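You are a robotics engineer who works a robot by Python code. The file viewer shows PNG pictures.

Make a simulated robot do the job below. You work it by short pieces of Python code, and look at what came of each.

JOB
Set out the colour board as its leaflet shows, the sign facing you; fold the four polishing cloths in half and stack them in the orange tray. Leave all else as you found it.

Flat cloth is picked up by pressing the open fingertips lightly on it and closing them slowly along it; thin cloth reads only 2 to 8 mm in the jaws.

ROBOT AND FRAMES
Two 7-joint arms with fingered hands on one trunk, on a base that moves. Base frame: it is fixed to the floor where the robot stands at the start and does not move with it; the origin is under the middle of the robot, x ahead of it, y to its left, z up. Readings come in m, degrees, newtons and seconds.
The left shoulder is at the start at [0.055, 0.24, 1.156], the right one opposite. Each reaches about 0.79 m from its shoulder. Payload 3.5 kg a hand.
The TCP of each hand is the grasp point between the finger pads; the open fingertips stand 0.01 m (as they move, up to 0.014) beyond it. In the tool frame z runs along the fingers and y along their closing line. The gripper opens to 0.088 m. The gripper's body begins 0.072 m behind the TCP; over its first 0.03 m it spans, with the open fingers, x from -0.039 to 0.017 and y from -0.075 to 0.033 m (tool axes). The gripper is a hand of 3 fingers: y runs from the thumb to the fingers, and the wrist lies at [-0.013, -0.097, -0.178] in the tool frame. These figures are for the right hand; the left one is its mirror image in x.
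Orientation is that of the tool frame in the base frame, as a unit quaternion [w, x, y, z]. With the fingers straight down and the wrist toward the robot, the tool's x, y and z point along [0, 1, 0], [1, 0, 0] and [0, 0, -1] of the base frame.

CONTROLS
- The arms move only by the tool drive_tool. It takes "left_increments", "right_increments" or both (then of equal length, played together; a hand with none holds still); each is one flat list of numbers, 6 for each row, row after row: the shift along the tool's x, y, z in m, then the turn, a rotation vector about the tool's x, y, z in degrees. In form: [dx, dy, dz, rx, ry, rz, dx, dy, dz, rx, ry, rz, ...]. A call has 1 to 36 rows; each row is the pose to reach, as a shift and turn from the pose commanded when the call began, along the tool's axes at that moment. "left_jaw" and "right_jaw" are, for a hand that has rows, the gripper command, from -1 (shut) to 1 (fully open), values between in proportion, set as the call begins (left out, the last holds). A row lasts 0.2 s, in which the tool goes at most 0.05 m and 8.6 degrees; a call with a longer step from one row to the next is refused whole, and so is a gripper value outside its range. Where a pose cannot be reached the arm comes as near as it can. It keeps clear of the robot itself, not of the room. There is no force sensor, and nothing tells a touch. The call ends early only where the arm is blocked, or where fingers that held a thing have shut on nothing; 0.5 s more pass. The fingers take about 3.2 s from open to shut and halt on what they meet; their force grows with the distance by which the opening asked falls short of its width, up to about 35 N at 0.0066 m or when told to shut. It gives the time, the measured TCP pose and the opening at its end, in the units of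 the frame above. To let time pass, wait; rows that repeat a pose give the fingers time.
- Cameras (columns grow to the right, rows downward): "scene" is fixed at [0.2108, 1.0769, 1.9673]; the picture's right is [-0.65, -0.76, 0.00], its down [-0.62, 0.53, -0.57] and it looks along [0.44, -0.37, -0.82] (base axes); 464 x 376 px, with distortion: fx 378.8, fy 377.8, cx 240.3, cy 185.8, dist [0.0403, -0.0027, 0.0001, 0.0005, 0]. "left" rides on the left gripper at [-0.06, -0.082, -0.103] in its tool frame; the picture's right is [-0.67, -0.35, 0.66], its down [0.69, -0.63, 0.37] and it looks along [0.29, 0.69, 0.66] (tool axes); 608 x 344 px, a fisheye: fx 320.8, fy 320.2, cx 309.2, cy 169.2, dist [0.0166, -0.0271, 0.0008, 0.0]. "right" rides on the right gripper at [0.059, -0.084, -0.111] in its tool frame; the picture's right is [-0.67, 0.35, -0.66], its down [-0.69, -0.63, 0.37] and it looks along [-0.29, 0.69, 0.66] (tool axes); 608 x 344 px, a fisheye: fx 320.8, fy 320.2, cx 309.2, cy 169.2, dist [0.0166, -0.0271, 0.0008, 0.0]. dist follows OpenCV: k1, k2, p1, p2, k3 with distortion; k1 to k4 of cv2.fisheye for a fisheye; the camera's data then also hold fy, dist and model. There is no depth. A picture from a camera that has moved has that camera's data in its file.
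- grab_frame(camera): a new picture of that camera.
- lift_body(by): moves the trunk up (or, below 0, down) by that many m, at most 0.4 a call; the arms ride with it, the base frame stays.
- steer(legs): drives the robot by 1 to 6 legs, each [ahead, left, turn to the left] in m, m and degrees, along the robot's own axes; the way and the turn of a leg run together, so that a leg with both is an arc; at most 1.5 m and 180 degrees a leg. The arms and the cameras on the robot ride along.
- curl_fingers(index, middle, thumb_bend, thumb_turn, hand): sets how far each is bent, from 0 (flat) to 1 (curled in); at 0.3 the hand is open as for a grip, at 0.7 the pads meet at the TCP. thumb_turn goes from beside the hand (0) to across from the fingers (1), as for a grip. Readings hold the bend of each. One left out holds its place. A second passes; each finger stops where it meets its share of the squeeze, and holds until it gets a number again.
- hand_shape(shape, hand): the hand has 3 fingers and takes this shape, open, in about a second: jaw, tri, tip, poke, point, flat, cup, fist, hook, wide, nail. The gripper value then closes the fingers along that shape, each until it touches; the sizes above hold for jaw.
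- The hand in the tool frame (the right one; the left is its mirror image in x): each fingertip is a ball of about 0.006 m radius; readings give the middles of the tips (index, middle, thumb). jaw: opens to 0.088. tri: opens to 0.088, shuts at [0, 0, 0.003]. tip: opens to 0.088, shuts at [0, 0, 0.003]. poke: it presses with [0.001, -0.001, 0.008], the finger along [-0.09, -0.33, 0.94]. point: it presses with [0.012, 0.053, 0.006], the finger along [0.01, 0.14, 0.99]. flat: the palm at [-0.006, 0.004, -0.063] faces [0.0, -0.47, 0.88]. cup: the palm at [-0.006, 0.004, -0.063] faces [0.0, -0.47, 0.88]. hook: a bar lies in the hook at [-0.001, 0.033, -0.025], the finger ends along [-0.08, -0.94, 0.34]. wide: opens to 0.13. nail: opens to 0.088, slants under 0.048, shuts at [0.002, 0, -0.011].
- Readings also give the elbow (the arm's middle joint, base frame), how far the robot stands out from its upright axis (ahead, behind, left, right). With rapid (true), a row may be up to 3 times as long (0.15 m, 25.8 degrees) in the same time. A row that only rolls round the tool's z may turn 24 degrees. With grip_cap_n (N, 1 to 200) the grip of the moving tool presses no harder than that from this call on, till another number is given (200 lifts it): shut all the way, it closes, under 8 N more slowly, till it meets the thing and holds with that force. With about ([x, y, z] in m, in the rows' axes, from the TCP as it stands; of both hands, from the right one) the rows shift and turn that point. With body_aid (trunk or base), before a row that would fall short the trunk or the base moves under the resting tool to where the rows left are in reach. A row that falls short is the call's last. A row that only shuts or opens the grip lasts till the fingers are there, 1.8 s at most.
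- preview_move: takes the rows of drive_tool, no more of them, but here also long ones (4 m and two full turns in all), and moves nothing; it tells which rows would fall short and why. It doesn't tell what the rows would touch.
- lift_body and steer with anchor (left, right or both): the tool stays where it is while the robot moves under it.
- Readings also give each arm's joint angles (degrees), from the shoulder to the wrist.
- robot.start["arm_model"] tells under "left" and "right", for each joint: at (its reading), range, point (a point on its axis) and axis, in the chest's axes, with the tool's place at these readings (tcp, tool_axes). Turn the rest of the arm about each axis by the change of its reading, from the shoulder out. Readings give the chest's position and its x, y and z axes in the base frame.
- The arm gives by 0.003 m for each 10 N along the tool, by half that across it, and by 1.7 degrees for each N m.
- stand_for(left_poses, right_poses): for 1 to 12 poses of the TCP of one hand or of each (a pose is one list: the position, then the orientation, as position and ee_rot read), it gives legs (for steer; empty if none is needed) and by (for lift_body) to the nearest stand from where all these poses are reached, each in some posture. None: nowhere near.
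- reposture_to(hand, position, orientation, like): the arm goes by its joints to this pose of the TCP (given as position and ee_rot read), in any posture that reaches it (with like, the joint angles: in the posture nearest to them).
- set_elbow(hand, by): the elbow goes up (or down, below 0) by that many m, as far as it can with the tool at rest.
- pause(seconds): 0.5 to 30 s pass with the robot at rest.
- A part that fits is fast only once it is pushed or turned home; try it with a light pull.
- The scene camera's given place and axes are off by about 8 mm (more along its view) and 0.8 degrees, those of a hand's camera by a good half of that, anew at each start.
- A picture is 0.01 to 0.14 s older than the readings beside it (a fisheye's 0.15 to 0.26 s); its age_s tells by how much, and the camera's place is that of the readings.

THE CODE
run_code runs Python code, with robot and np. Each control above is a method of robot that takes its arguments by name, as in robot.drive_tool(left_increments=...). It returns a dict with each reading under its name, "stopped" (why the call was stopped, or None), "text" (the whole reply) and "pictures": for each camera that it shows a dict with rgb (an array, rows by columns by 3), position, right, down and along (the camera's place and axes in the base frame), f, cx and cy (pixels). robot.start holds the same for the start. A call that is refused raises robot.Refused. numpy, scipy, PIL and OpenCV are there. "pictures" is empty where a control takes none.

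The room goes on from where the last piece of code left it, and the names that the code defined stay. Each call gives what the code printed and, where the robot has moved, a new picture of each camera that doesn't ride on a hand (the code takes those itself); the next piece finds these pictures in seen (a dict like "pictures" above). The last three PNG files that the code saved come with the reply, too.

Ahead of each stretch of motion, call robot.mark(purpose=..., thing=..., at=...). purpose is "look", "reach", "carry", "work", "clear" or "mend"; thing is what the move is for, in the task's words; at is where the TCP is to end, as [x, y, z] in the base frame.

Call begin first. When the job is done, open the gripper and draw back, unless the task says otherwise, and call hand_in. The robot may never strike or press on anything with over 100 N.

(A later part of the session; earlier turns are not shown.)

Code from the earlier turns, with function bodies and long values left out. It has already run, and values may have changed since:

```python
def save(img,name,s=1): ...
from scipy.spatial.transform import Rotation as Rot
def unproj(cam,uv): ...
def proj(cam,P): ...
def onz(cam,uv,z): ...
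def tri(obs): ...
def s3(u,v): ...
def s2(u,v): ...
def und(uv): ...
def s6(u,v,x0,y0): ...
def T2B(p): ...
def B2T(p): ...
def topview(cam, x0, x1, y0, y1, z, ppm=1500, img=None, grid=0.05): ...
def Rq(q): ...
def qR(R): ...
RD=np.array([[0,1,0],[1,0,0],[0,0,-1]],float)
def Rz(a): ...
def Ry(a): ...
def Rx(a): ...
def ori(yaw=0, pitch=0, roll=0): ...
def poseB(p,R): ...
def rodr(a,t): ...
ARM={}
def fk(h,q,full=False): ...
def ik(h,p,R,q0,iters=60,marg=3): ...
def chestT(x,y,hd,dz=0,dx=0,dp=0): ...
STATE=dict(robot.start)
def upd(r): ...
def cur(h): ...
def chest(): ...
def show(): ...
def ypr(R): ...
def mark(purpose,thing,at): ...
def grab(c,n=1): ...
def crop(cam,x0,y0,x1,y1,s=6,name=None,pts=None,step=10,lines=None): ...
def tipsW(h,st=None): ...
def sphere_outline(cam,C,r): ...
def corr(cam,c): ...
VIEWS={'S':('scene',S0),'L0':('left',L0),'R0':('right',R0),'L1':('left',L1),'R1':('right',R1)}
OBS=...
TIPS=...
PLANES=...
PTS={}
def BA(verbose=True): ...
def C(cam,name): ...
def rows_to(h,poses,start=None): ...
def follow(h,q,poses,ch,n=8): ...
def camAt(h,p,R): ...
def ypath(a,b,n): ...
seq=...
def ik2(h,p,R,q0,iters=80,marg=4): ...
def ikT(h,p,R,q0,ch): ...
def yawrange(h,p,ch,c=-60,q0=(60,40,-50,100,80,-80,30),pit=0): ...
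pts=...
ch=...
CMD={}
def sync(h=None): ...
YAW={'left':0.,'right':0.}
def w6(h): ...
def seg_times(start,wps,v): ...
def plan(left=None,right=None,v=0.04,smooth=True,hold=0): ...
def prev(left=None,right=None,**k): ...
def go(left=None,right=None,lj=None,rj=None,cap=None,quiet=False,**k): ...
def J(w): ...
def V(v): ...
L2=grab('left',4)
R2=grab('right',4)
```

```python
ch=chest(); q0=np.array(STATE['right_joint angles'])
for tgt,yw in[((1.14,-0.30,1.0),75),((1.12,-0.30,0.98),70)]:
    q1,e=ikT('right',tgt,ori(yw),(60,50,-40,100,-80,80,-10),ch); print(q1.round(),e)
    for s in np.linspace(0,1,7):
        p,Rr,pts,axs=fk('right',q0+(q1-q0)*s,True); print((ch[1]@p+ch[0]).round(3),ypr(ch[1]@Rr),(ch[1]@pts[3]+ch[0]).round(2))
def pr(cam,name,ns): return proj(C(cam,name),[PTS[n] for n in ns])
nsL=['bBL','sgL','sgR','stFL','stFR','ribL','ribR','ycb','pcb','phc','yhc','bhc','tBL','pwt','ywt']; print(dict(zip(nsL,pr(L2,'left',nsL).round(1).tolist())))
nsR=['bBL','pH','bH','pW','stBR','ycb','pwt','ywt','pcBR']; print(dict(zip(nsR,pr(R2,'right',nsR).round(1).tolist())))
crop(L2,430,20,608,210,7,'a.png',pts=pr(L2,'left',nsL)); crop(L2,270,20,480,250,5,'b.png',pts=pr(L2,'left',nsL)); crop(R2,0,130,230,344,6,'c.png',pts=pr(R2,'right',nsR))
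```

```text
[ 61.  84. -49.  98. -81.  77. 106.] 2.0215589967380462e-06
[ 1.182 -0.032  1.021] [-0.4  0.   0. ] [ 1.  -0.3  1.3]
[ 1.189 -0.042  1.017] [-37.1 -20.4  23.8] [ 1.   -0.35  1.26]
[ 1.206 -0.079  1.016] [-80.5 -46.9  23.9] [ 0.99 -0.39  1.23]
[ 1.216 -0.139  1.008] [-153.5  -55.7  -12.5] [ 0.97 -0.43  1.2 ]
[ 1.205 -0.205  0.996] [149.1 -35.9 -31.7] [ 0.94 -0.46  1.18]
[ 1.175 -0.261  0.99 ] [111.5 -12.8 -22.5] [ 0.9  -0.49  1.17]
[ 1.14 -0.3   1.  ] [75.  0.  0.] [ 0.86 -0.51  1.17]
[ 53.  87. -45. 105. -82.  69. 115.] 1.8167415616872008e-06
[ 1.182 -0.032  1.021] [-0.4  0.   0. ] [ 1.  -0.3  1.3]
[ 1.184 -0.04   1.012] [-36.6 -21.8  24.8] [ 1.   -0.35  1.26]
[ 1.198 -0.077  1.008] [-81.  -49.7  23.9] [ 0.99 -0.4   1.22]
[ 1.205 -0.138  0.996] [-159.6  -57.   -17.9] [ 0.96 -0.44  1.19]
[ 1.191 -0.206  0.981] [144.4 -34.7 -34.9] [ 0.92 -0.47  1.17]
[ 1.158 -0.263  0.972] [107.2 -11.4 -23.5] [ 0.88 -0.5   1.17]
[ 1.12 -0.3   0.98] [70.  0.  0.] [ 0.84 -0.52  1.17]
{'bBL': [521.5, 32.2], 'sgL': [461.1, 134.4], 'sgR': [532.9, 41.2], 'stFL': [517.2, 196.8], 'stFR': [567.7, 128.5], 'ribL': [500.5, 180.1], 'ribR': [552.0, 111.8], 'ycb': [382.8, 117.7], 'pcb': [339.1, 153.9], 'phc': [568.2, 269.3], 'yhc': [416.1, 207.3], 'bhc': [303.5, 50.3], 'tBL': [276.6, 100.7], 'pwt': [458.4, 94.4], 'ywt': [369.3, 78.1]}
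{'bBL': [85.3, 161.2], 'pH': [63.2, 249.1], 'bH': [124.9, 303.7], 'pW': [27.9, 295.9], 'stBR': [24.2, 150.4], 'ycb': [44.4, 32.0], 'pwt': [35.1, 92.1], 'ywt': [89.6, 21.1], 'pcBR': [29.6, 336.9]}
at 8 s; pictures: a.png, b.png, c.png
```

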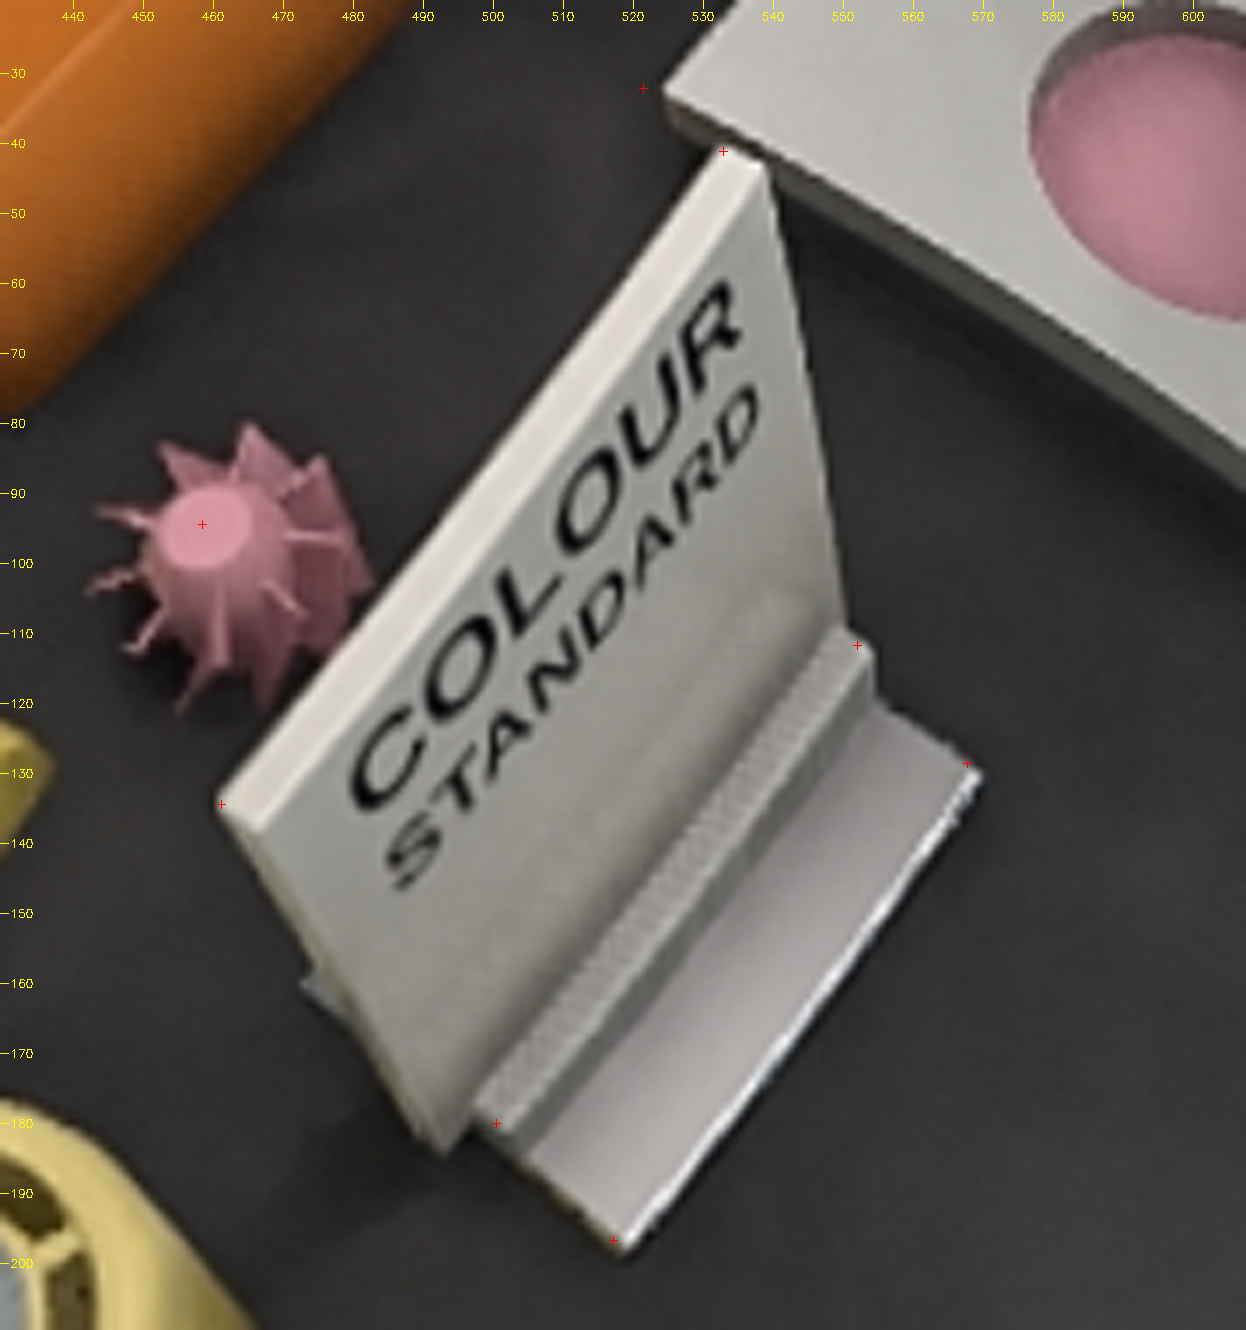

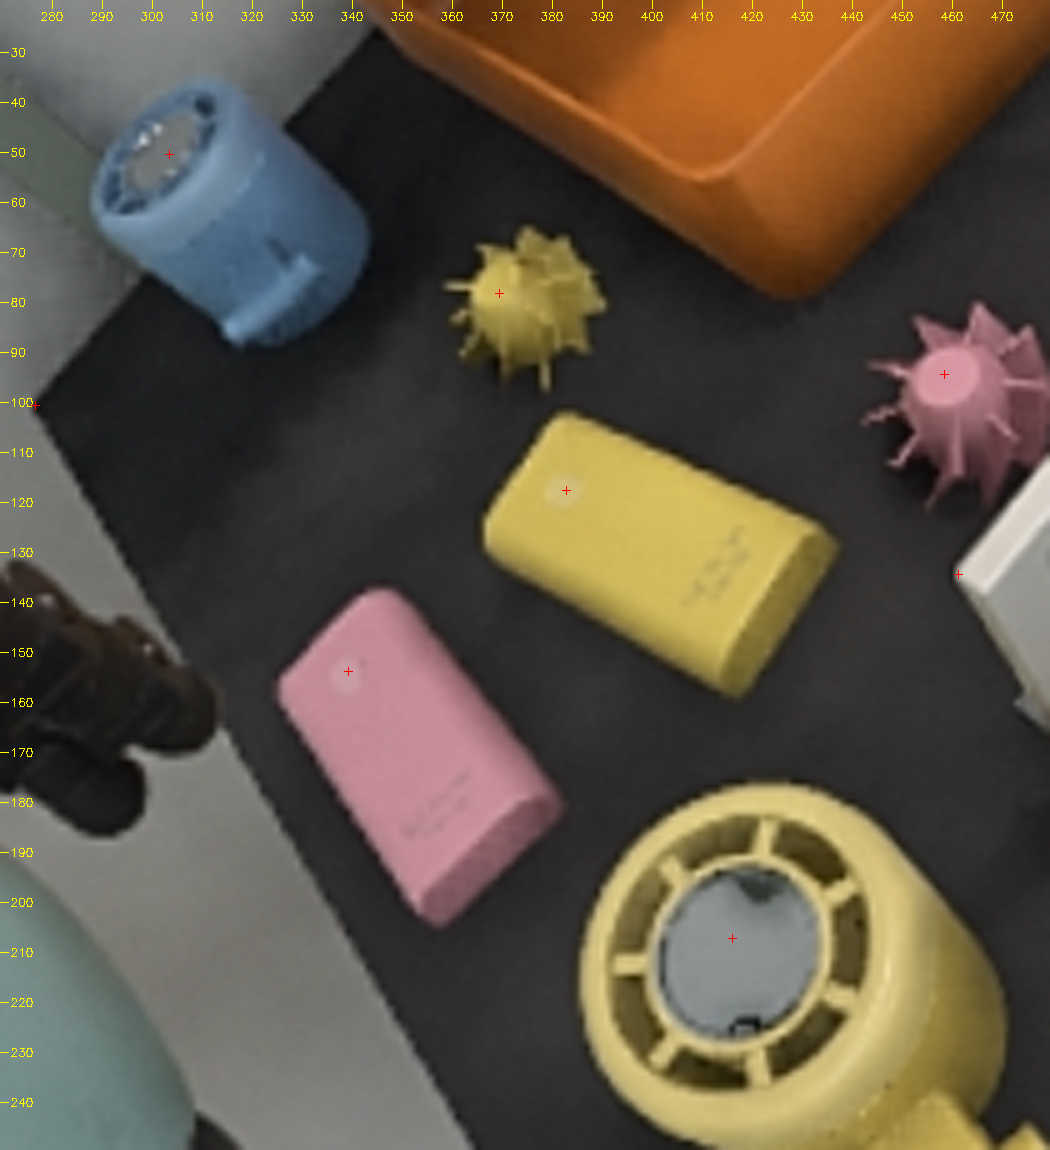

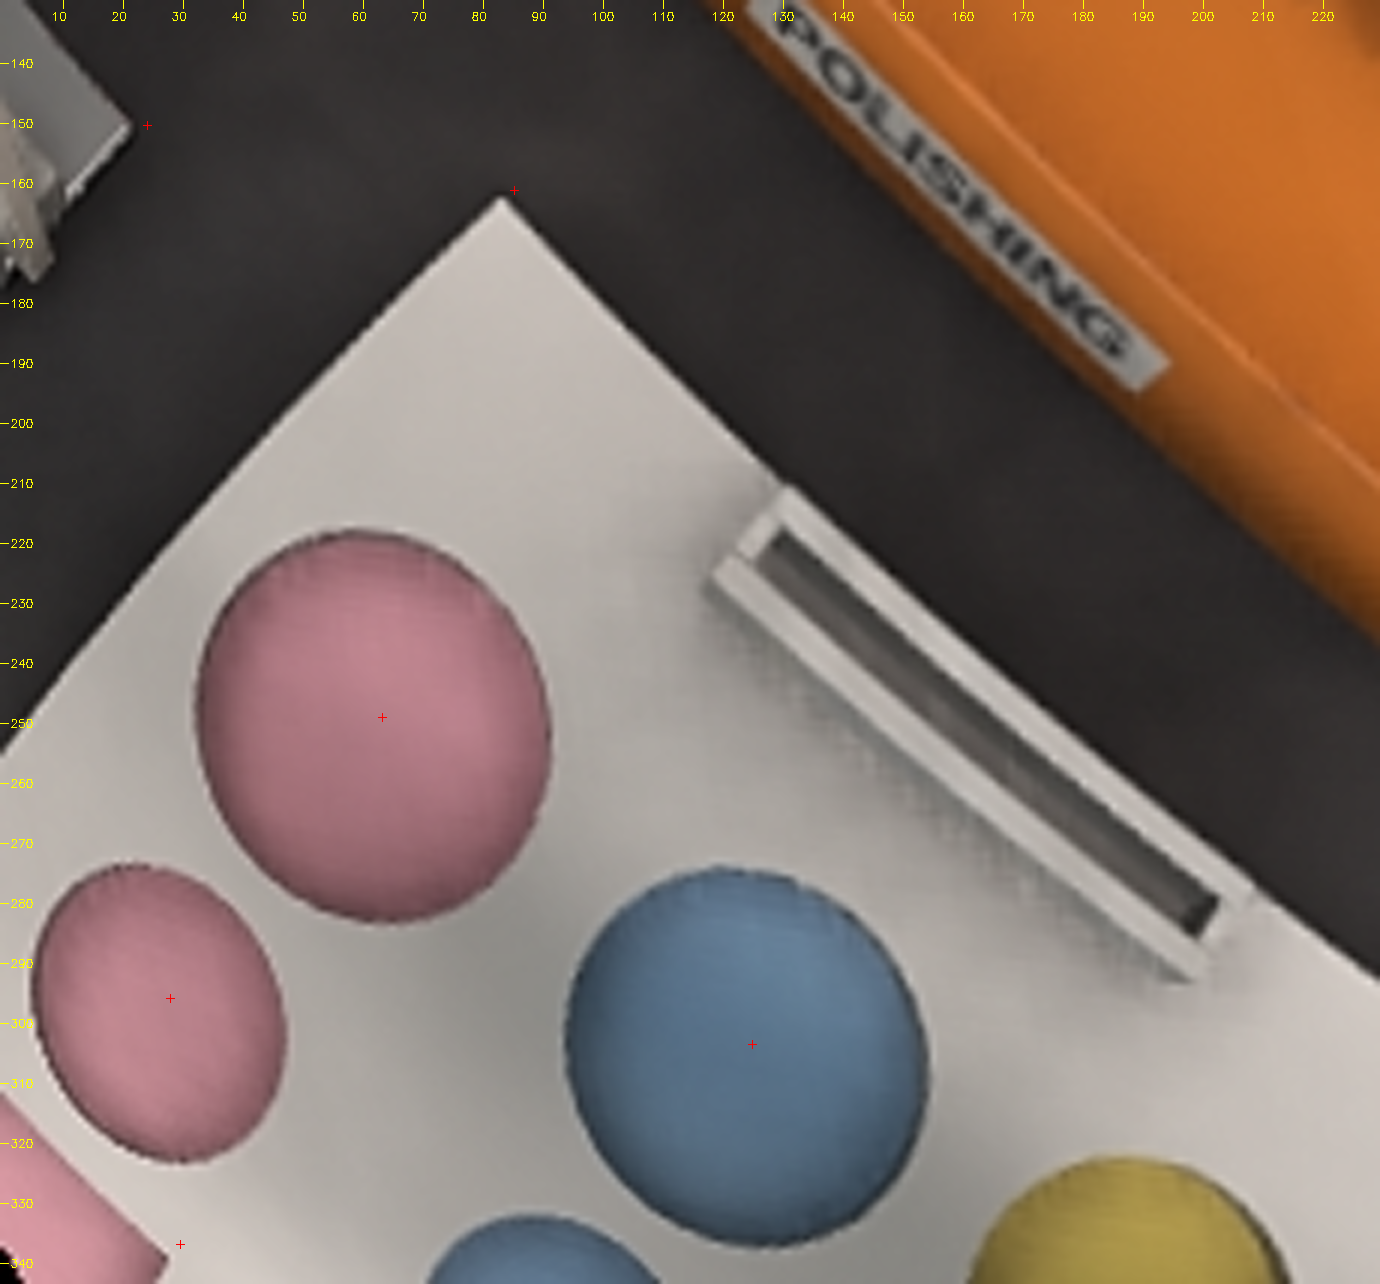

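```python
def addview(vn,cname,cam,obs):
    VIEWS[vn]=(cname,cam)
    for n,uv in obs.items(): OBS.setdefault(n,{})[vn]=uv
addview('L2','left',L2,{'bBL':(524.2,32.3),'sgL':(463.5,136.2),'sgR':(536,41.7),'stFL':(518.7,198.3),'stFR':(570,129.8),'ribL':(502.3,182),'ribR':(554.5,112.7),'ycb':(382.6,118),'pcb':(338.7,154.5),'yhc':(417.6,210),'bhc':(302,50.3),'tBL':(276,100.7),'pwt':(458.7,94.8),'ywt':(368.7,77.7)})
addview('R2','right',R2,{'bBL':(83,162),'pH':(61.7,250.6),'bH':(124.2,305.6),'pW':(26,298.3),'stBR':(21.8,150.5),'pcBR':(27.8,339.3)})
OBS['slBL']={'R1':(189.3,181.5),'R2':(129.7,217.5)}; OBS['slFL']={'R1':(185.2,186.3),'R2':(125.2,223.7)}
OBS['slBR']={'R1':(251.5,237),'R2':(203,280)}; OBS['slFR']={'R1':(248.5,243),'R2':(199,286.3)}
PLANES.append(['slBL','slFL','slBR','slFR'])
BA()
P=T2B([[1.197,-0.011,0.83],[1.132,-0.086,0.82],[1.132,0.065,0.82],[1.005,-0.086,0.82],[1.005,0.065,0.82],[1.14,0.3,0.86]])
for p,y in [((1.08,-0.27,1.02),(35,0,0)),((1.08,-0.30,1.0),(35,0,20)),((1.1,-0.28,1.0),(30,0,30)),((1.1,-0.28,1.0),(40,0,20)),((1.1,-0.28,1.0),(40,10,25))]:
    print(p,y,proj(camAt('right',p,ori(*y)),P).round(0).tolist()); prev(right=[p+y])
```

```text
S rms 0.18 worst x2 0.5 view corr [0. 0. 0.] [0. 0. 0.]
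L0 rms 0.17 worst wFR 0.3 view corr [-0.  0.  0.] [ 0.   -0.01  0.  ]
R0 rms 0.16 worst x2 0.3 view corr [-0.  -0.1  0.1] [ 0.01 -0.01 -0.01]
L1 rms 0.34 worst ywt 0.8 view corr [ 0.3  0.3 -1.3] [ 0.05 -0.04 -0.01]
R1 rms 0.19 worst bBL 0.5 view corr [ 0.1  0.2 -1.1] [-0.02 -0.04 -0.  ]
L2 rms 0.22 worst bhc 0.5 view corr [-0.1 -0.6  1.1] [-0.01  0.06  0.  ]
R2 rms 0.2 worst slBR 0.4 view corr [-0.3 -0.2  0.7] [0.03 0.03 0.02]
tips L1 [[-0.7, 0.5], [-0.0, -0.8], [-0.6, 1.5]]
tips R1 [[0.6, 0.6], [1.2, -0.1], [0.5, -0.4]]
scene [-12.2  -1.3 -11.2] [0.59 0.15 0.35] sd [6.7 6.2 4.1]
left [ -9.9  -0.9 -16.9] [ 0.39 -0.14  0.08] sd [1.  1.2 1.9]
right [ 0.8 -2.  -5.4] [ 0.31  0.24 -0.04] sd [1.  1.2 2. ]
bBL [1.208  0.1079 0.8232] [1.8 1.5 2.6]
bBR [ 1.2067 -0.127   0.8231] [2.8 1.5 2.7]
pcBL [1.0435 0.087  0.8231] [1.5 1.1 2.6]
pcBR [1.0426 0.045  0.8232] [1.6 1.1 2.7]
pcFL [0.9654 0.0871 0.8232] [1.6 1.1 2.6]
bcBL [1.0429 0.0118 0.8231] [1.7 1.2 2.7]
pH [1.1303 0.0656 0.823 ] [1.7 1.2 2.7]
bH [ 1.1302 -0.0093  0.8231] [1.9 1.2 2.7]
pW [1.0723 0.0658 0.8231] [1.6 1.1 2.6]
bW [ 1.072  -0.0092  0.8232] [1.8 1.2 2.7]
sgL [1.1344 0.2481 0.8975] [1.3 1.4 2.1]
sgR [1.1415 0.1593 0.8974] [1.5 1.2 2.1]
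stFL [1.106  0.2402 0.8078] [1.3 1.4 2.6]
stFR [1.1122 0.1629 0.808 ] [1.5 1.3 2.6]
stBR [1.1701 0.1677 0.8079] [1.6 1.5 2.6]
ribL [1.1235 0.2418 0.8187] [1.3 1.5 2.6]
ribR [1.13   0.1639 0.8187] [1.5 1.3 2.6]
ycb [1.2744 0.2779 0.8155] [1.7 2.  2.5]
pcb [1.2842 0.3439 0.8152] [1.7 2.3 2.5]
phc [1.0282 0.2538 0.8641] [1.2 1.3 2.4]
yhc [1.1369 0.3063 0.8641] [1.2 1.6 2.3]
bhc [1.428  0.2846 0.8641] [2.4 2.6 2.3]
tBL [1.4919 0.3801 0.8041] [2.4 3.  2.7]
pwt [1.2163 0.2072 0.8216] [1.6 1.7 2.5]
ywt [1.3323 0.2539 0.8216] [2.  2.2 2.5]
wFR [ 0.9351 -0.4096  0.8039] [3.4 2.5 2.7]
wBR [ 1.1841 -0.419   0.8041] [4.  2.9 2.8]
gFL [ 0.9357 -0.4282  0.8042] [3.3 2.5 2.7]
rFR [ 1.2082 -0.4108  0.8041] [4.  2.9 2.8]
x1 [ 0.615  -0.4483  0.8046] [3.3 2.  3.5]
x2 [ 0.5817 -0.4512  0.8062] [3.3 2.  3.7]
x3 [ 0.3361 -0.4468  0.805 ] [3.5 4.5 8.3]
slBL [1.1972 0.036  0.8358] [2.  1.5 3.7]
slFL [1.1896 0.0357 0.8358] [2.  1.4 3.7]
slBR [ 1.1971 -0.0562  0.8358] [2.6 1.3 3.7]
slFR [ 1.189  -0.0564  0.8358] [2.5 1.3 3.7]
(1.08, -0.27, 1.02) (35, 0, 0) [[205.0, 59.0], [169.0, 110.0], [153.0, 20.0], [65.0, 115.0], [67.0, 14.0], [157.0, -79.0]]
8 rows: every row is in reach
right 
(1.08, -0.3, 1.0) (35, 0, 20) [[224.0, 87.0], [198.0, 136.0], [168.0, 65.0], [100.0, 156.0], [89.0, 76.0], [151.0, -17.0]]
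9 rows: right hand would fall short: row 7, 8, 9 (row 7: joint 7 at its end (1 is at the shoulder); short by 0.021 m and 3.0 degrees; another posture of the arm reaches the last pose; with body_aid the robot looks for a place from which the rows are in reach)
right 
(1.1, -0.28, 1.0) (30, 0, 30) [[213.0, 122.0], [194.0, 178.0], [154.0, 110.0], [100.0, 216.0], [77.0, 136.0], [125.0, 29.0]]
8 rows: right hand would fall short: row 6, 7, 8 (row 6: joint 7 at its end (1 is at the shoulder); short by 0.013 m and 2.0 degrees; another posture of the arm reaches the last pose; with body_aid the robot looks for a place from which the rows are in reach)
right 
(1.1, -0.28, 1.0) (40, 0, 20) [[233.0, 100.0], [201.0, 150.0], [178.0, 74.0], [100.0, 165.0], [96.0, 80.0], [168.0, -12.0]]
8 rows: right hand would fall short: row 6, 7, 8 (row 6: joint 7 at its end (1 is at the shoulder); short by 0.022 m and 4.0 degrees; another posture of the arm reaches the last pose; with body_aid the robot looks for a place from which the rows are in reach)
right 
(1.1, -0.28, 1.0) (40, 10, 25) [[224.0, 143.0], [195.0, 190.0], [170.0, 120.0], [94.0, 202.0], [90.0, 124.0], [157.0, 39.0]]
8 rows: right hand would fall short: row 6, 7, 8 (row 6: joint 7 at its end (1 is at the shoulder); short by 0.028 m and 6.0 degrees; another posture of the arm reaches the last pose; with body_aid the robot looks for a place from which the rows are in reach)
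right
at 8 s; pictures: scene
```

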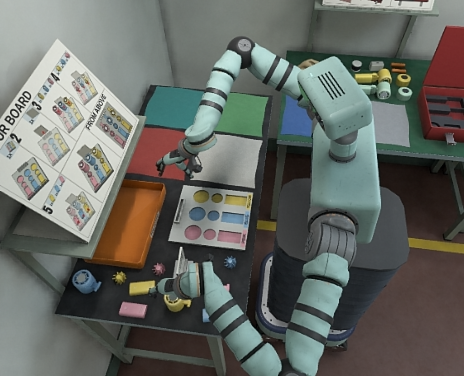

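```python
tg=(1.11,-0.30,1.01,22,0,15)
print(proj(camAt('right',tg[:3],ori(*tg[3:])),P).round(0).tolist())
r=prev(left=[(1.138,0.2037,0.93,4.6,0,0)],right=[tg])
if 'every row' in r['text']:
    mark('reach','the sign',[1.138,0.2037,0.93])
    go(left=[(1.138,0.2037,0.93,4.6,0,0)],right=[tg],lj=J(0.04))
    L3=grab('left',4); R3=grab('right',4); ST3=dict(STATE); print(STATE['left_fingertips'])
    allp=list(PTS)
    crop(L3,0,0,608,344,2,'l.png',pts=pr(L3,'left',allp),step=50); crop(R3,0,0,608,344,2,'r.png',pts=pr(R3,'right',allp),step=50)
```

```text
[[151.0, 78.0], [129.0, 137.0], [91.0, 61.0], [33.0, 177.0], [12.0, 88.0], [70.0, -28.0]]
8 rows: right hand would fall short: row 8 (row 8: joint 7 at its end (1 is at the shoulder); short by 0.009 m and 1.0 degrees; another posture of the arm reaches the last pose; with body_aid the robot looks for a place from which the rows are in reach)
left
at 8 s; pictures: scene
```

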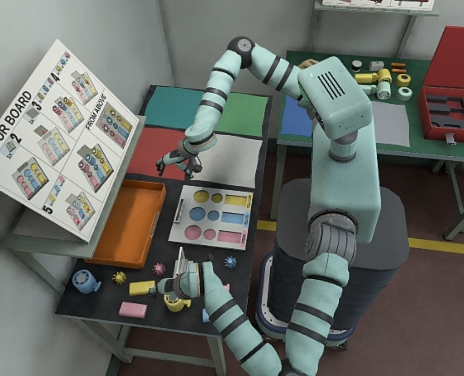

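```python
for tg in [(1.10,-0.29,1.02,20,0,10),(1.09,-0.28,1.02,25,0,3),(1.08,-0.27,1.02,30,0,0)]:
    print(tg,proj(camAt('right',tg[:3],ori(*tg[3:])),P).round(0).tolist())
    r=prev(left=[(1.138,0.2037,0.93,4.6,0,0)],right=[tg])
    if 'every row' in r['text']: break
if 'every row' in r['text']:
    mark('reach','the sign',[1.138,0.2037,0.93])
    go(left=[(1.138,0.2037,0.93,4.6,0,0)],right=[tg],lj=J(0.04))
    L3=grab('left',4); R3=grab('right',4); ST3=dict(STATE); print(STATE['left_fingertips'])
    allp=list(PTS)
    crop(L3,0,0,608,344,2,'l.png',pts=pr(L3,'left',allp),step=50); crop(R3,0,0,608,344,2,'r.png',pts=pr(R3,'right',allp),step=50)
```

```text
(1.1, -0.29, 1.02, 20, 0, 10) [[146.0, 70.0], [124.0, 131.0], [85.0, 50.0], [28.0, 172.0], [4.0, 77.0], [65.0, -44.0]]
8 rows: every row is in reach
left 
left at [1.1357 0.2029 0.9323] [4.4 0.  0.3] err mm [-2.3 -0.8  2.3] w 0.0397 q [  45.   56.  -36.  127.   74. -113.  103.] elb [0.9  0.45 1.04] t 10.3
right at [ 1.0974 -0.2909  1.0215] [20.  -0.1 10.2] err mm [-2.6 -0.9  1.5] w 0.0877 q [ 105.  104. -102.  127.  -97.   43. -165.] elb [ 0.79 -0.52  1.26] t 10.3
[[-0.0047, 0.025, 0.0033], [0.0088, 0.0254, 0.0028], [-0.0002, -0.0278, 0.0025]]
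at 10 s; pictures: scene, l.png, r.png
```

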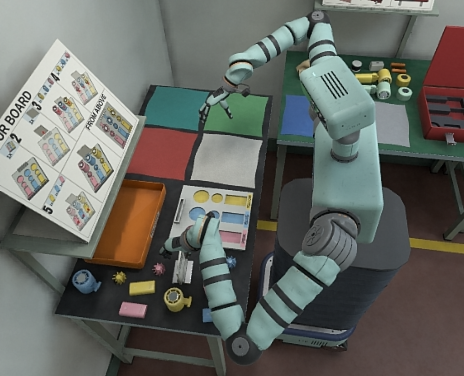

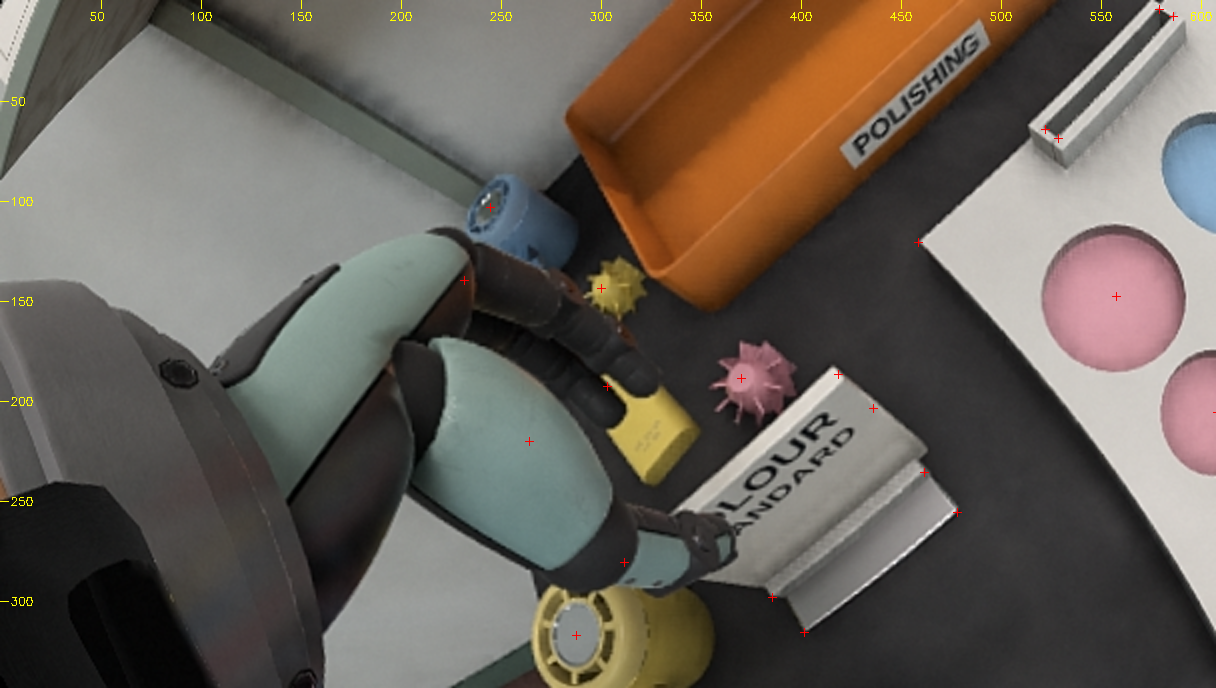

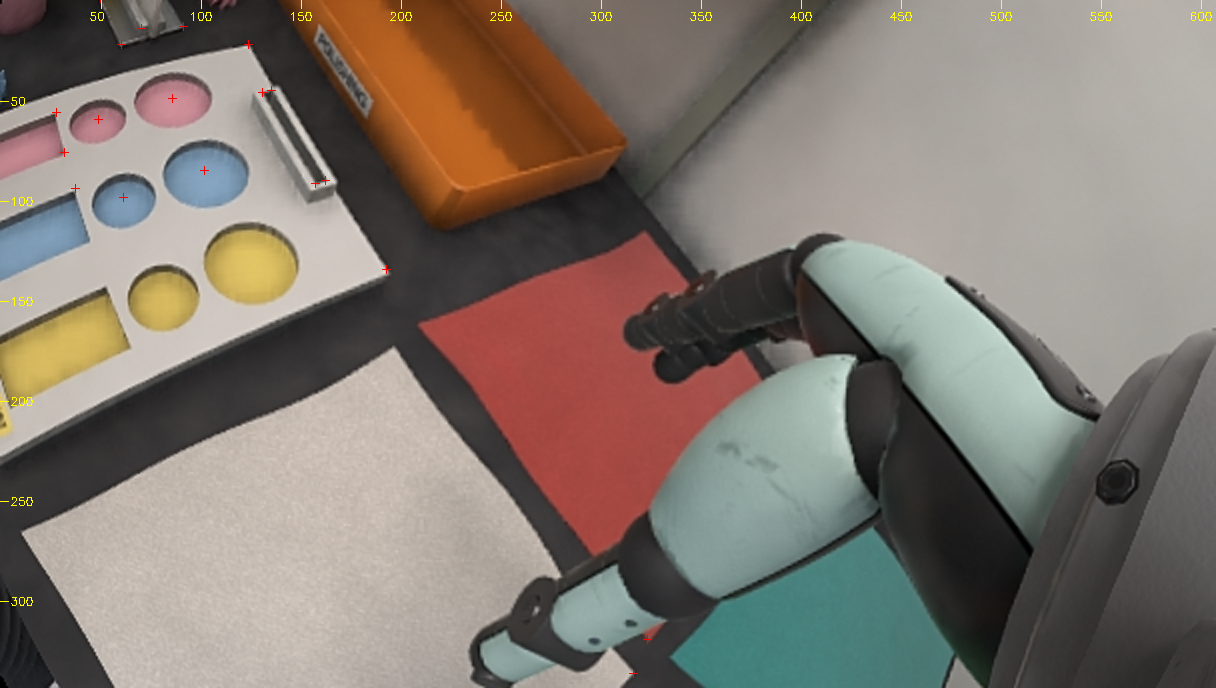

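```python
show()
crop(L3,440,0,608,200,6,'a.png',pts=pr(L3,'left',allp)); crop(L3,260,150,490,344,6,'b.png',pts=pr(L3,'left',allp)); crop(R3,0,0,220,190,6,'c.png',pts=pr(R3,'right',allp))
```

```text
t 10.3 base T [ 0.6651 -0.0049] -0.3 chest [ 0.6743 -0.0018  1.1595] pitch 7.4 [-0.236, 0.218] [0.53, 0.26, 0.53, 0.59]
left [1.1357 0.2029 0.9323] ypr [4.4 0.  0.3] w 0.0397 elbow [0.9025 0.4522 1.039 ] [44.7, 56.5, -35.9, 127.2, 74.5, -113.2, 102.6]
right [ 1.0974 -0.2909  1.0215] ypr [20.  -0.1 10.2] w 0.0877 elbow [ 0.7857 -0.5192  1.264 ] [105.1, 104.1, -102.3, 126.6, -96.8, 43.4, -164.7]
at 10 s; pictures: a.png, b.png, c.png
```

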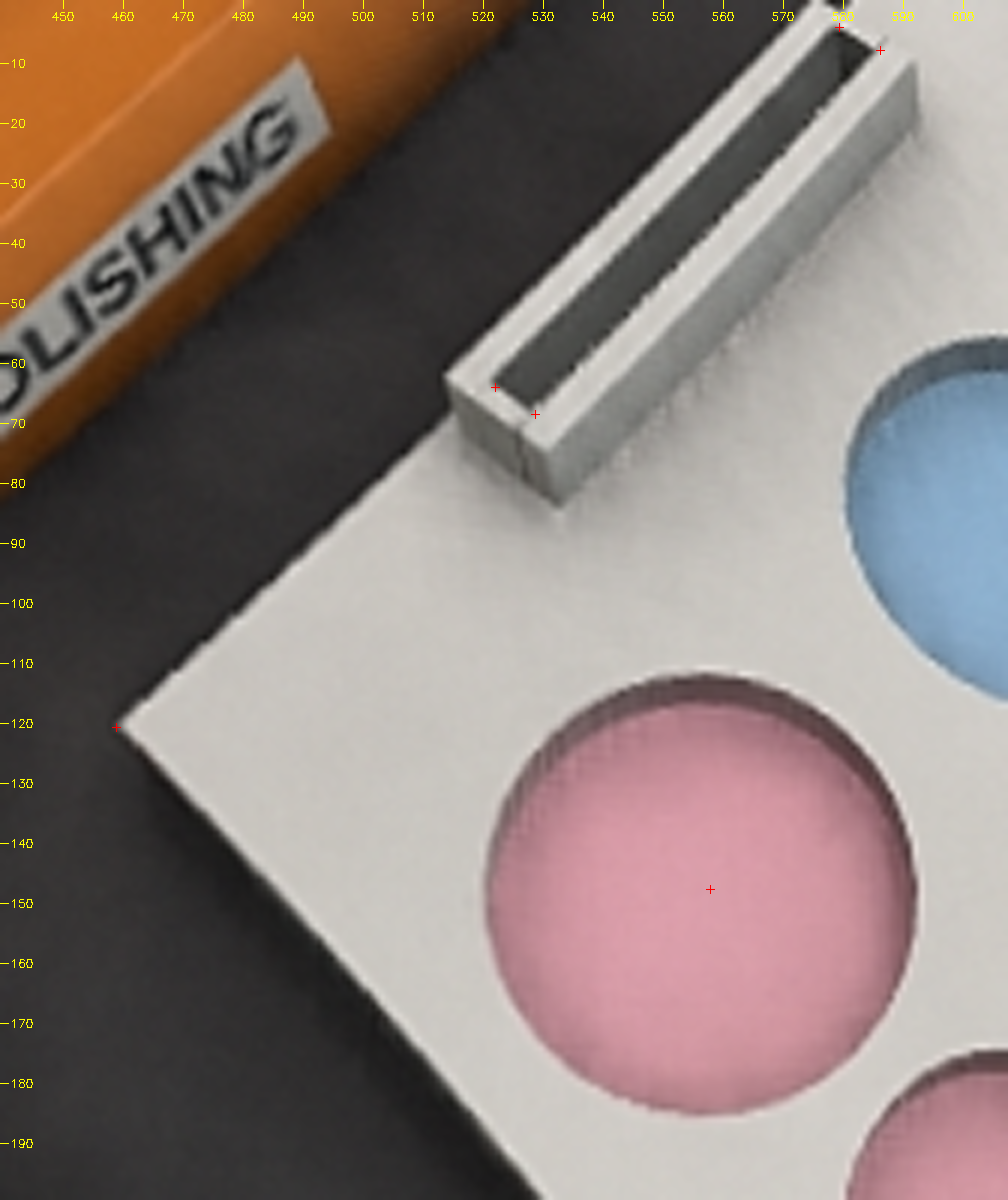

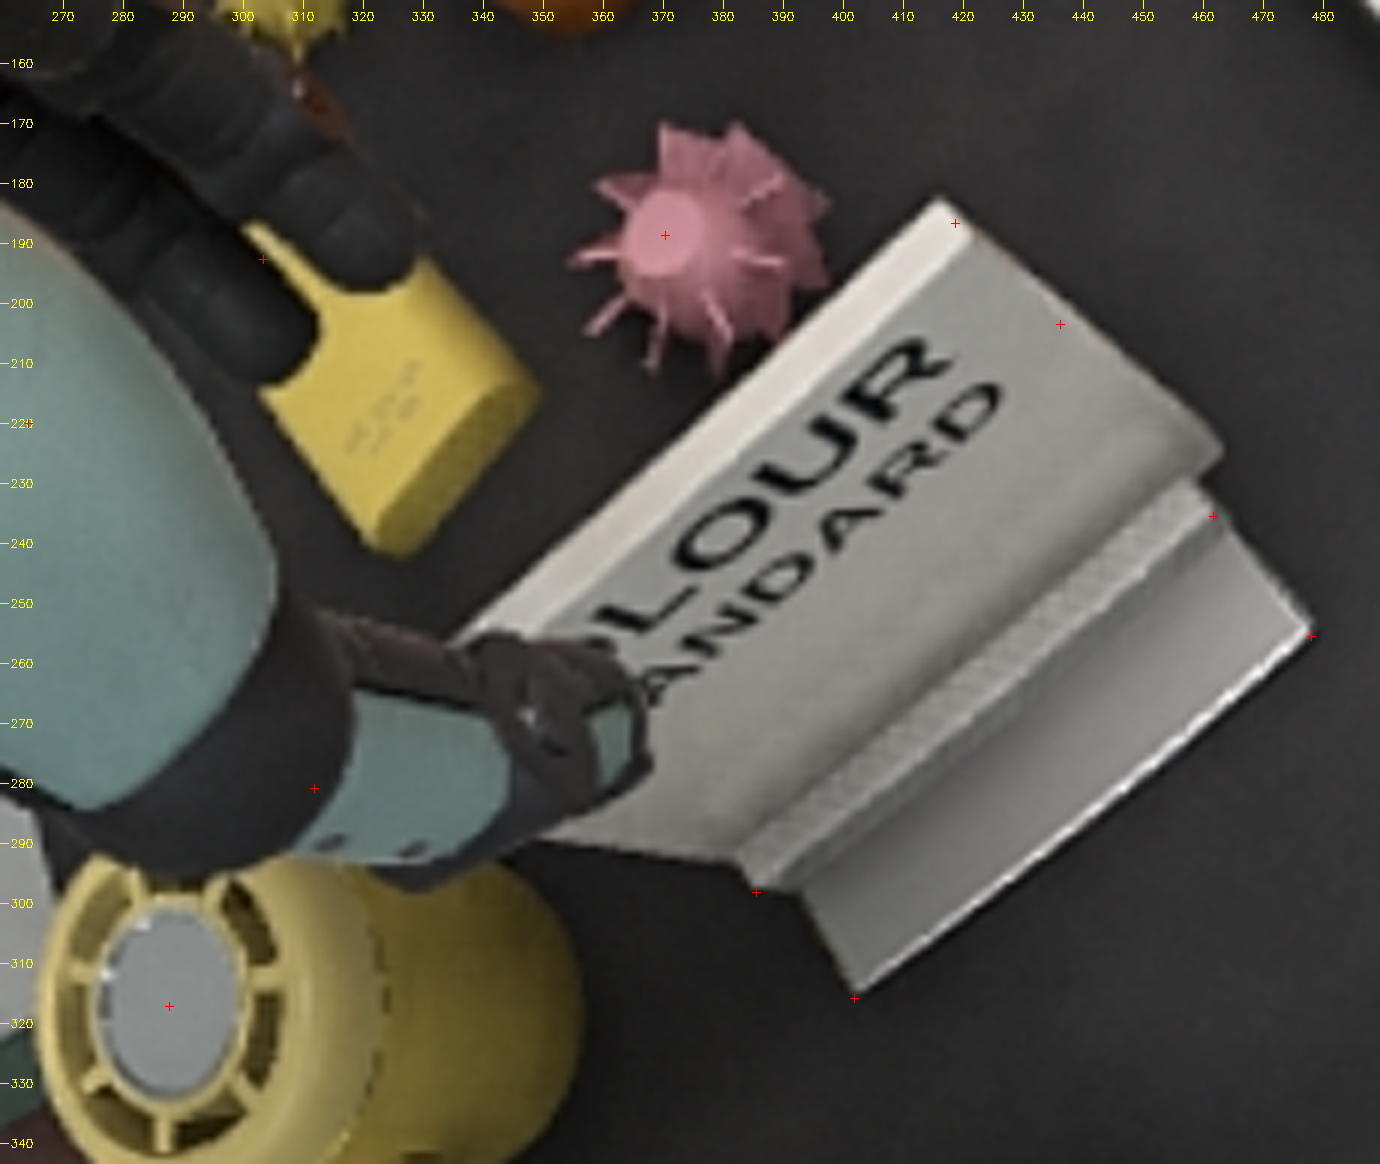

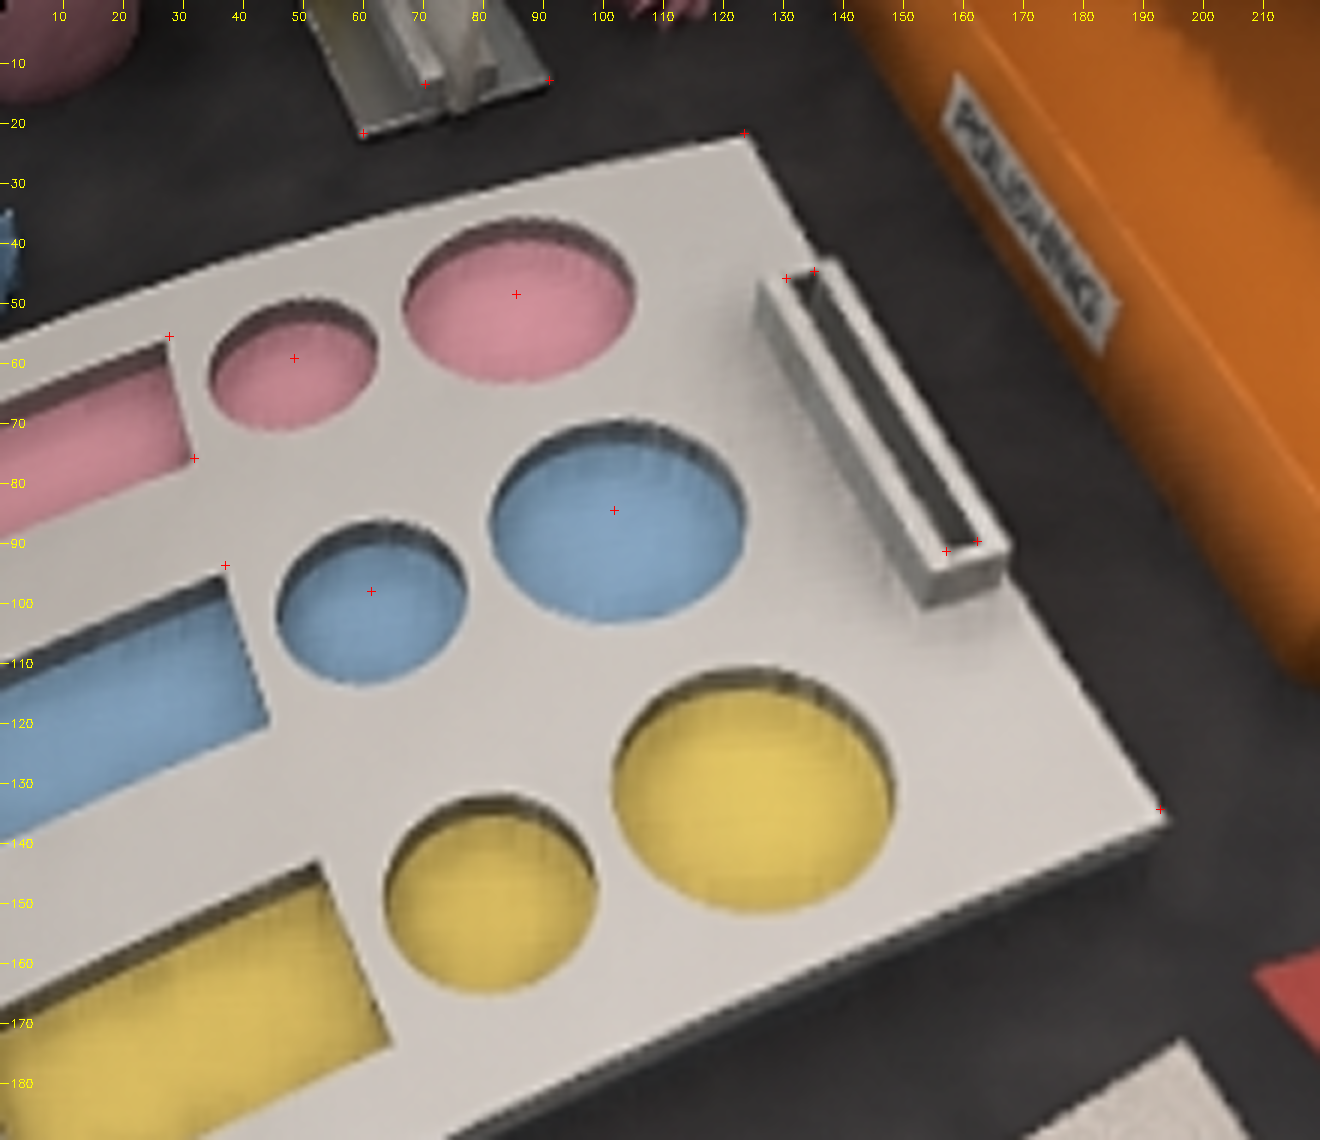

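```python
addview('L3','left',L3,{'bBL':(459,120),'slBL':(521.3,63.3),'slFL':(527.7,67.8),'slBR':(579,4),'slFR':(586,8.2),'sgR':(419,185),'stFR':(478.3,254),'stFL':(402.3,314.8),'ribL':(386,297),'ribR':(462.2,234.6),'pwt':(370.7,188.3),'yhc':(287.5,316.8),'pH':(557.3,147.8)})
addview('R3','right',R3,{'bBL':(124,22),'bBR':(194,136.2),'pcBL':(27.3,56.3),'pcBR':(31.7,76.7),'bcBL':(37,95),'slFL':(130.3,46),'slBL':(135.3,44.8),'slFR':(157,91.2),'slBR':(162.5,89.7),'stFR':(60,22.3),'stBR':(91,13.2),'pH':(86.2,49),'bH':(102.6,85.6),'pW':(48.4,59.7),'bW':(61.6,99.3)})
OBS['yH']={'S':(200.8,196.0),'R3':(125.2,130.3)}; OBS['yW']={'S':(216.8,197.5),'R3':(81.4,147.8)}; OBS['ycBL']={'S':(225.3,203.5),'R3':(52.8,142.7)}
OBS['ycBL']={'S':(223.8,203.6),'R3':(52.8,142.7)}; OBS['ycBR']={'S':(225.5,193.8),'R3':(64.7,173.7)}
PLANES[0]+=['yH','yW','ycBL','ycBR']
OBS['wBL']={'S':(189.7,179.5),'R3':(196.6,172.4)}; OBS['rFL']={'S':(184,180.5),'R3':(208,162)}; OBS['wFL']={'S':(254.7,188),'R3':(10.3,265.8)}
PLANES[1]+=['wBL','rFL','wFL']
TIPS.append(('L3',tipsW('left',ST3)[:2],[(320,188.5),(303,204.5)]))
BA()
```

```text
S rms 0.18 worst x2 0.5 view corr [0. 0. 0.] [0. 0. 0.]
L0 rms 0.17 worst wFR 0.3 view corr [ 0. -0.  0.] [0.02 0.01 0.02]
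R0 rms 0.15 worst x2 0.3 view corr [-0. -0.  0.] [ 0.01 -0.01 -0.01]
L1 rms 0.34 worst bhc 0.8 view corr [ 0.3  0.4 -1.1] [ 0.03 -0.05  0.  ]
R1 rms 0.21 worst stBR 0.5 view corr [ 0.2  0.2 -1.2] [-0.01 -0.03 -0.02]
L2 rms 0.24 worst bBL 0.6 view corr [-0.1 -0.7  1.6] [-0.03  0.04 -0.01]
R2 rms 0.21 worst bBL 0.4 view corr [-0.3 -0.2  0.8] [0.03 0.05 0.02]
L3 rms 0.19 worst slFL 0.5 view corr [ 0.   0.1 -0.2] [ 0.02  0.02 -0.02]
R3 rms 0.16 worst pH 0.5 view corr [-0.1 -0.1  0.1] [-0.01 -0.01  0.01]
tips L1 [[-1.0, 0.2], [-0.3, -1.1], [-0.6, 1.4]]
tips R1 [[0.4, 0.3], [1.1, -0.3], [0.0, 0.6]]
tips L3 [[0.0, 0.6], [0.0, -0.3]]
scene [-10.9  -0.7 -13.3] [0.63 0.07 0.37] sd [5.8 5.7 3.4]
left [-10.1  -0.5 -16.6] [ 0.47 -0.04  0.02] sd [0.8 0.8 1.4]
right [ 0.6 -2.  -4.4] [ 0.27  0.33 -0.06] sd [0.9 0.9 1.5]
bBL [1.2095 0.107  0.8215] [1.1 1.1 1.6]
bBR [ 1.2084 -0.1292  0.821 ] [1.4 1.2 1.6]
pcBL [1.0443 0.0863 0.8212] [1.1 1.  1.6]
pcBR [1.0434 0.0442 0.8213] [1.1 0.9 1.6]
pcFL [0.966  0.0864 0.8212] [1.2 1.  1.6]
bcBL [1.0437 0.0106 0.821 ] [1.1 1.  1.6]
pH [1.1315 0.065  0.821 ] [1.  0.9 1.6]
bH [ 1.1314 -0.0105  0.8211] [1.1 1.  1.5]
pW [1.0733 0.0651 0.8213] [1.  0.9 1.6]
bW [ 1.073  -0.0105  0.8211] [1.1 1.  1.5]
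sgL [1.1355 0.248  0.896 ] [1.  1.1 1.5]
sgR [1.1427 0.1587 0.8961] [0.9 1.  1.5]
stFL [1.1069 0.2399 0.8059] [0.9 1.1 1.7]
stFR [1.1133 0.1621 0.8061] [1.  1.  1.7]
stBR [1.1714 0.1671 0.8061] [1.1 1.2 1.7]
ribL [1.1246 0.2415 0.8168] [1.  1.1 1.7]
ribR [1.131  0.1631 0.8169] [1.  1.  1.7]
ycb [1.276  0.2777 0.8138] [1.3 1.5 1.8]
pcb [1.2857 0.344  0.8136] [1.3 1.7 1.9]
phc [1.0285 0.2539 0.8632] [1.  1.1 1.7]
yhc [1.1375 0.3065 0.8632] [0.9 1.2 1.6]
bhc [1.4297 0.2846 0.8631] [1.8 1.9 1.7]
tBL [1.4941 0.3803 0.8026] [1.8 2.3 1.8]
pwt [1.2176 0.2068 0.82  ] [1.1 1.3 1.8]
ywt [1.3342 0.2535 0.8199] [1.4 1.6 1.8]
wFR [ 0.9361 -0.4117  0.8025] [2.6 1.9 1.8]
wBR [ 1.1857 -0.4214  0.8026] [2.9 2.2 1.9]
gFL [ 0.9367 -0.4304  0.8027] [2.6 1.9 1.8]
rFR [ 1.2098 -0.4132  0.8026] [2.9 2.2 1.9]
x1 [ 0.615  -0.4497  0.8038] [2.9 1.7 3.2]
x2 [ 0.5818 -0.4525  0.8055] [2.9 1.7 3.4]
x3 [ 0.3361 -0.4477  0.8048] [3.1 4.1 7.5]
slBL [1.1982 0.0351 0.8353] [1.1 1.  1.6]
slFL [1.1906 0.0349 0.8353] [1.1 1.  1.6]
slBR [ 1.1978 -0.057   0.8354] [1.2 1.  1.5]
slFR [ 1.1896 -0.0571  0.8354] [1.2 1.  1.5]
yH [ 1.1314 -0.0869  0.8211] [1.3 1.2 1.6]
yW [ 1.0726 -0.087   0.8212] [1.2 1.1 1.6]
ycBL [ 1.043  -0.0654  0.821 ] [1.3 1.1 1.6]
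ycBR [ 1.0423 -0.108   0.8211] [1.3 1.1 1.6]
wBL [ 1.1927 -0.1684  0.8026] [1.4 1.4 1.8]
rFL [ 1.215  -0.1623  0.8026] [1.5 1.5 1.8]
wFL [ 0.9394 -0.1616  0.8025] [1.5 1.1 1.8]
at 10 s; pictures: none, as the robot has not moved
```

```python
def grip(lj=None,rj=None,cap=None,n=1):
    a={}
    if lj is not None: a['left_increments']=[0.]*6*n; a['left_jaw']=float(lj)
    if rj is not None: a['right_increments']=[0.]*6*n; a['right_jaw']=float(rj)
    if cap is not None: a['grip_cap_n']=cap
    r=upd(robot.drive_tool(**a))
    for h,j in(('left',lj),('right',rj)):
        if j is not None: p,R=cur(h); print(h,'grip w',STATE[h+'_gripper_width'],'at',p,ypr(R),'tips',STATE[h+'_fingertips'],'t',STATE['time'])
    return r
sync()
mark('reach','the sign',[1.1398,0.2033,0.878])
go(left=[(1.1398,0.2033,0.915,4.6,0,0),(1.1398,0.2033,0.878,4.6,0,0)],v=0.018)
L4=grab('left',3); ST4=dict(STATE)
crop(L4,220,60,608,344,3,'l.png',pts=pr(L4,'left',allp),step=20)
```

```text
left at [1.1399 0.2036 0.8773] [ 4.9 -0.1 -0.1] err mm [ 0.1  0.3 -0.7] w 0.0397 q [  39.   53.  -39.  123.   62. -104.   97.] elb [0.89 0.45 1.01] t 11.5
at 12 s; pictures: scene, l.png
```

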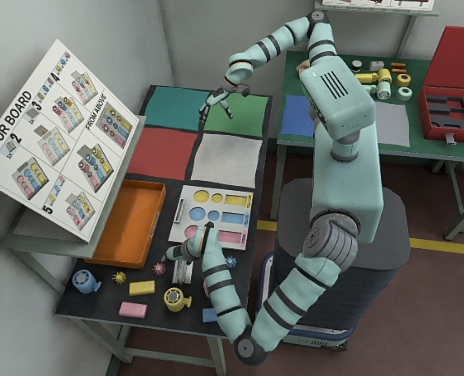

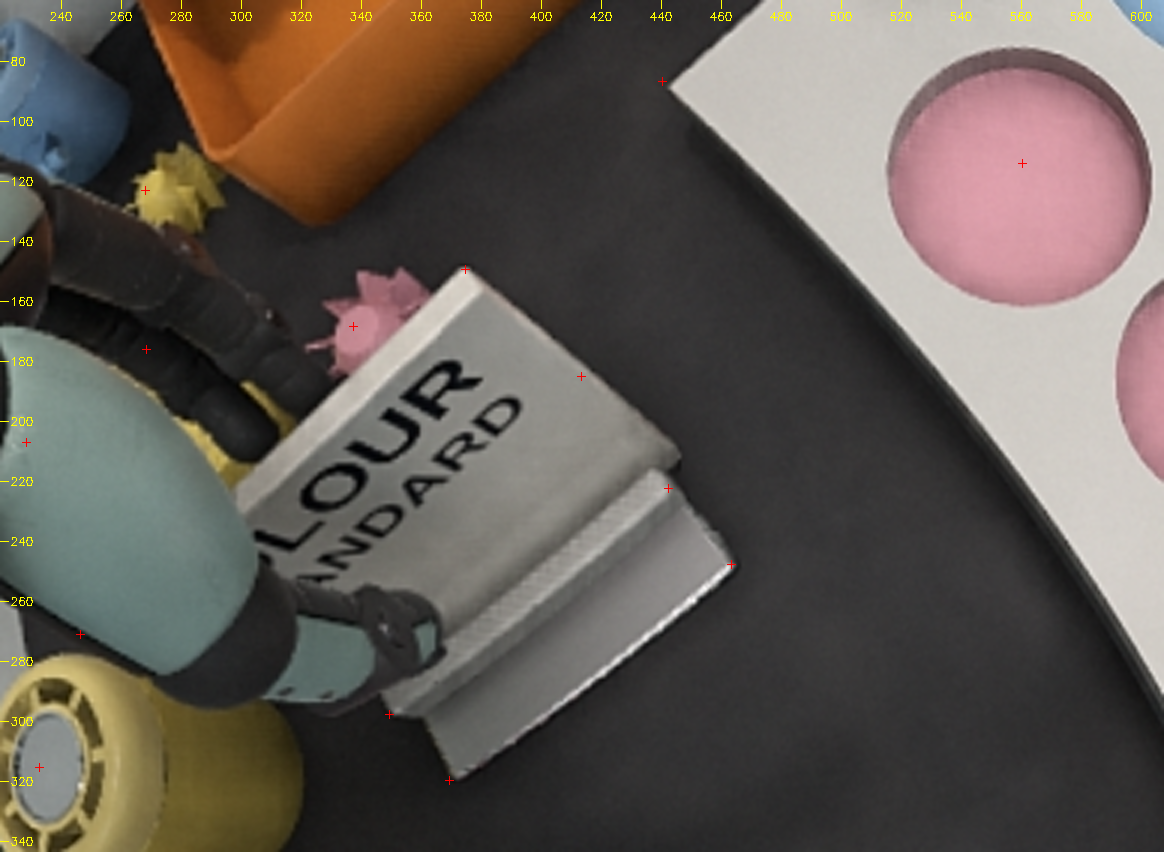

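```python
grip(lj=-1,cap=15)
L5=grab('left',3); ST5=dict(STATE)
crop(L5,220,60,608,344,3,'l.png',pts=pr(L5,'left',allp),step=20)
```

```text
left grip w 0.0 at [1.14   0.2036 0.8778] [ 5.  -0.  -0.3] tips [[-0.005, 0.0039, 0.0041], [0.0094, 0.0045, 0.002], [0.0011, -0.0088, 0.0023]] t 14.0
at 14 s; pictures: scene, l.png
```

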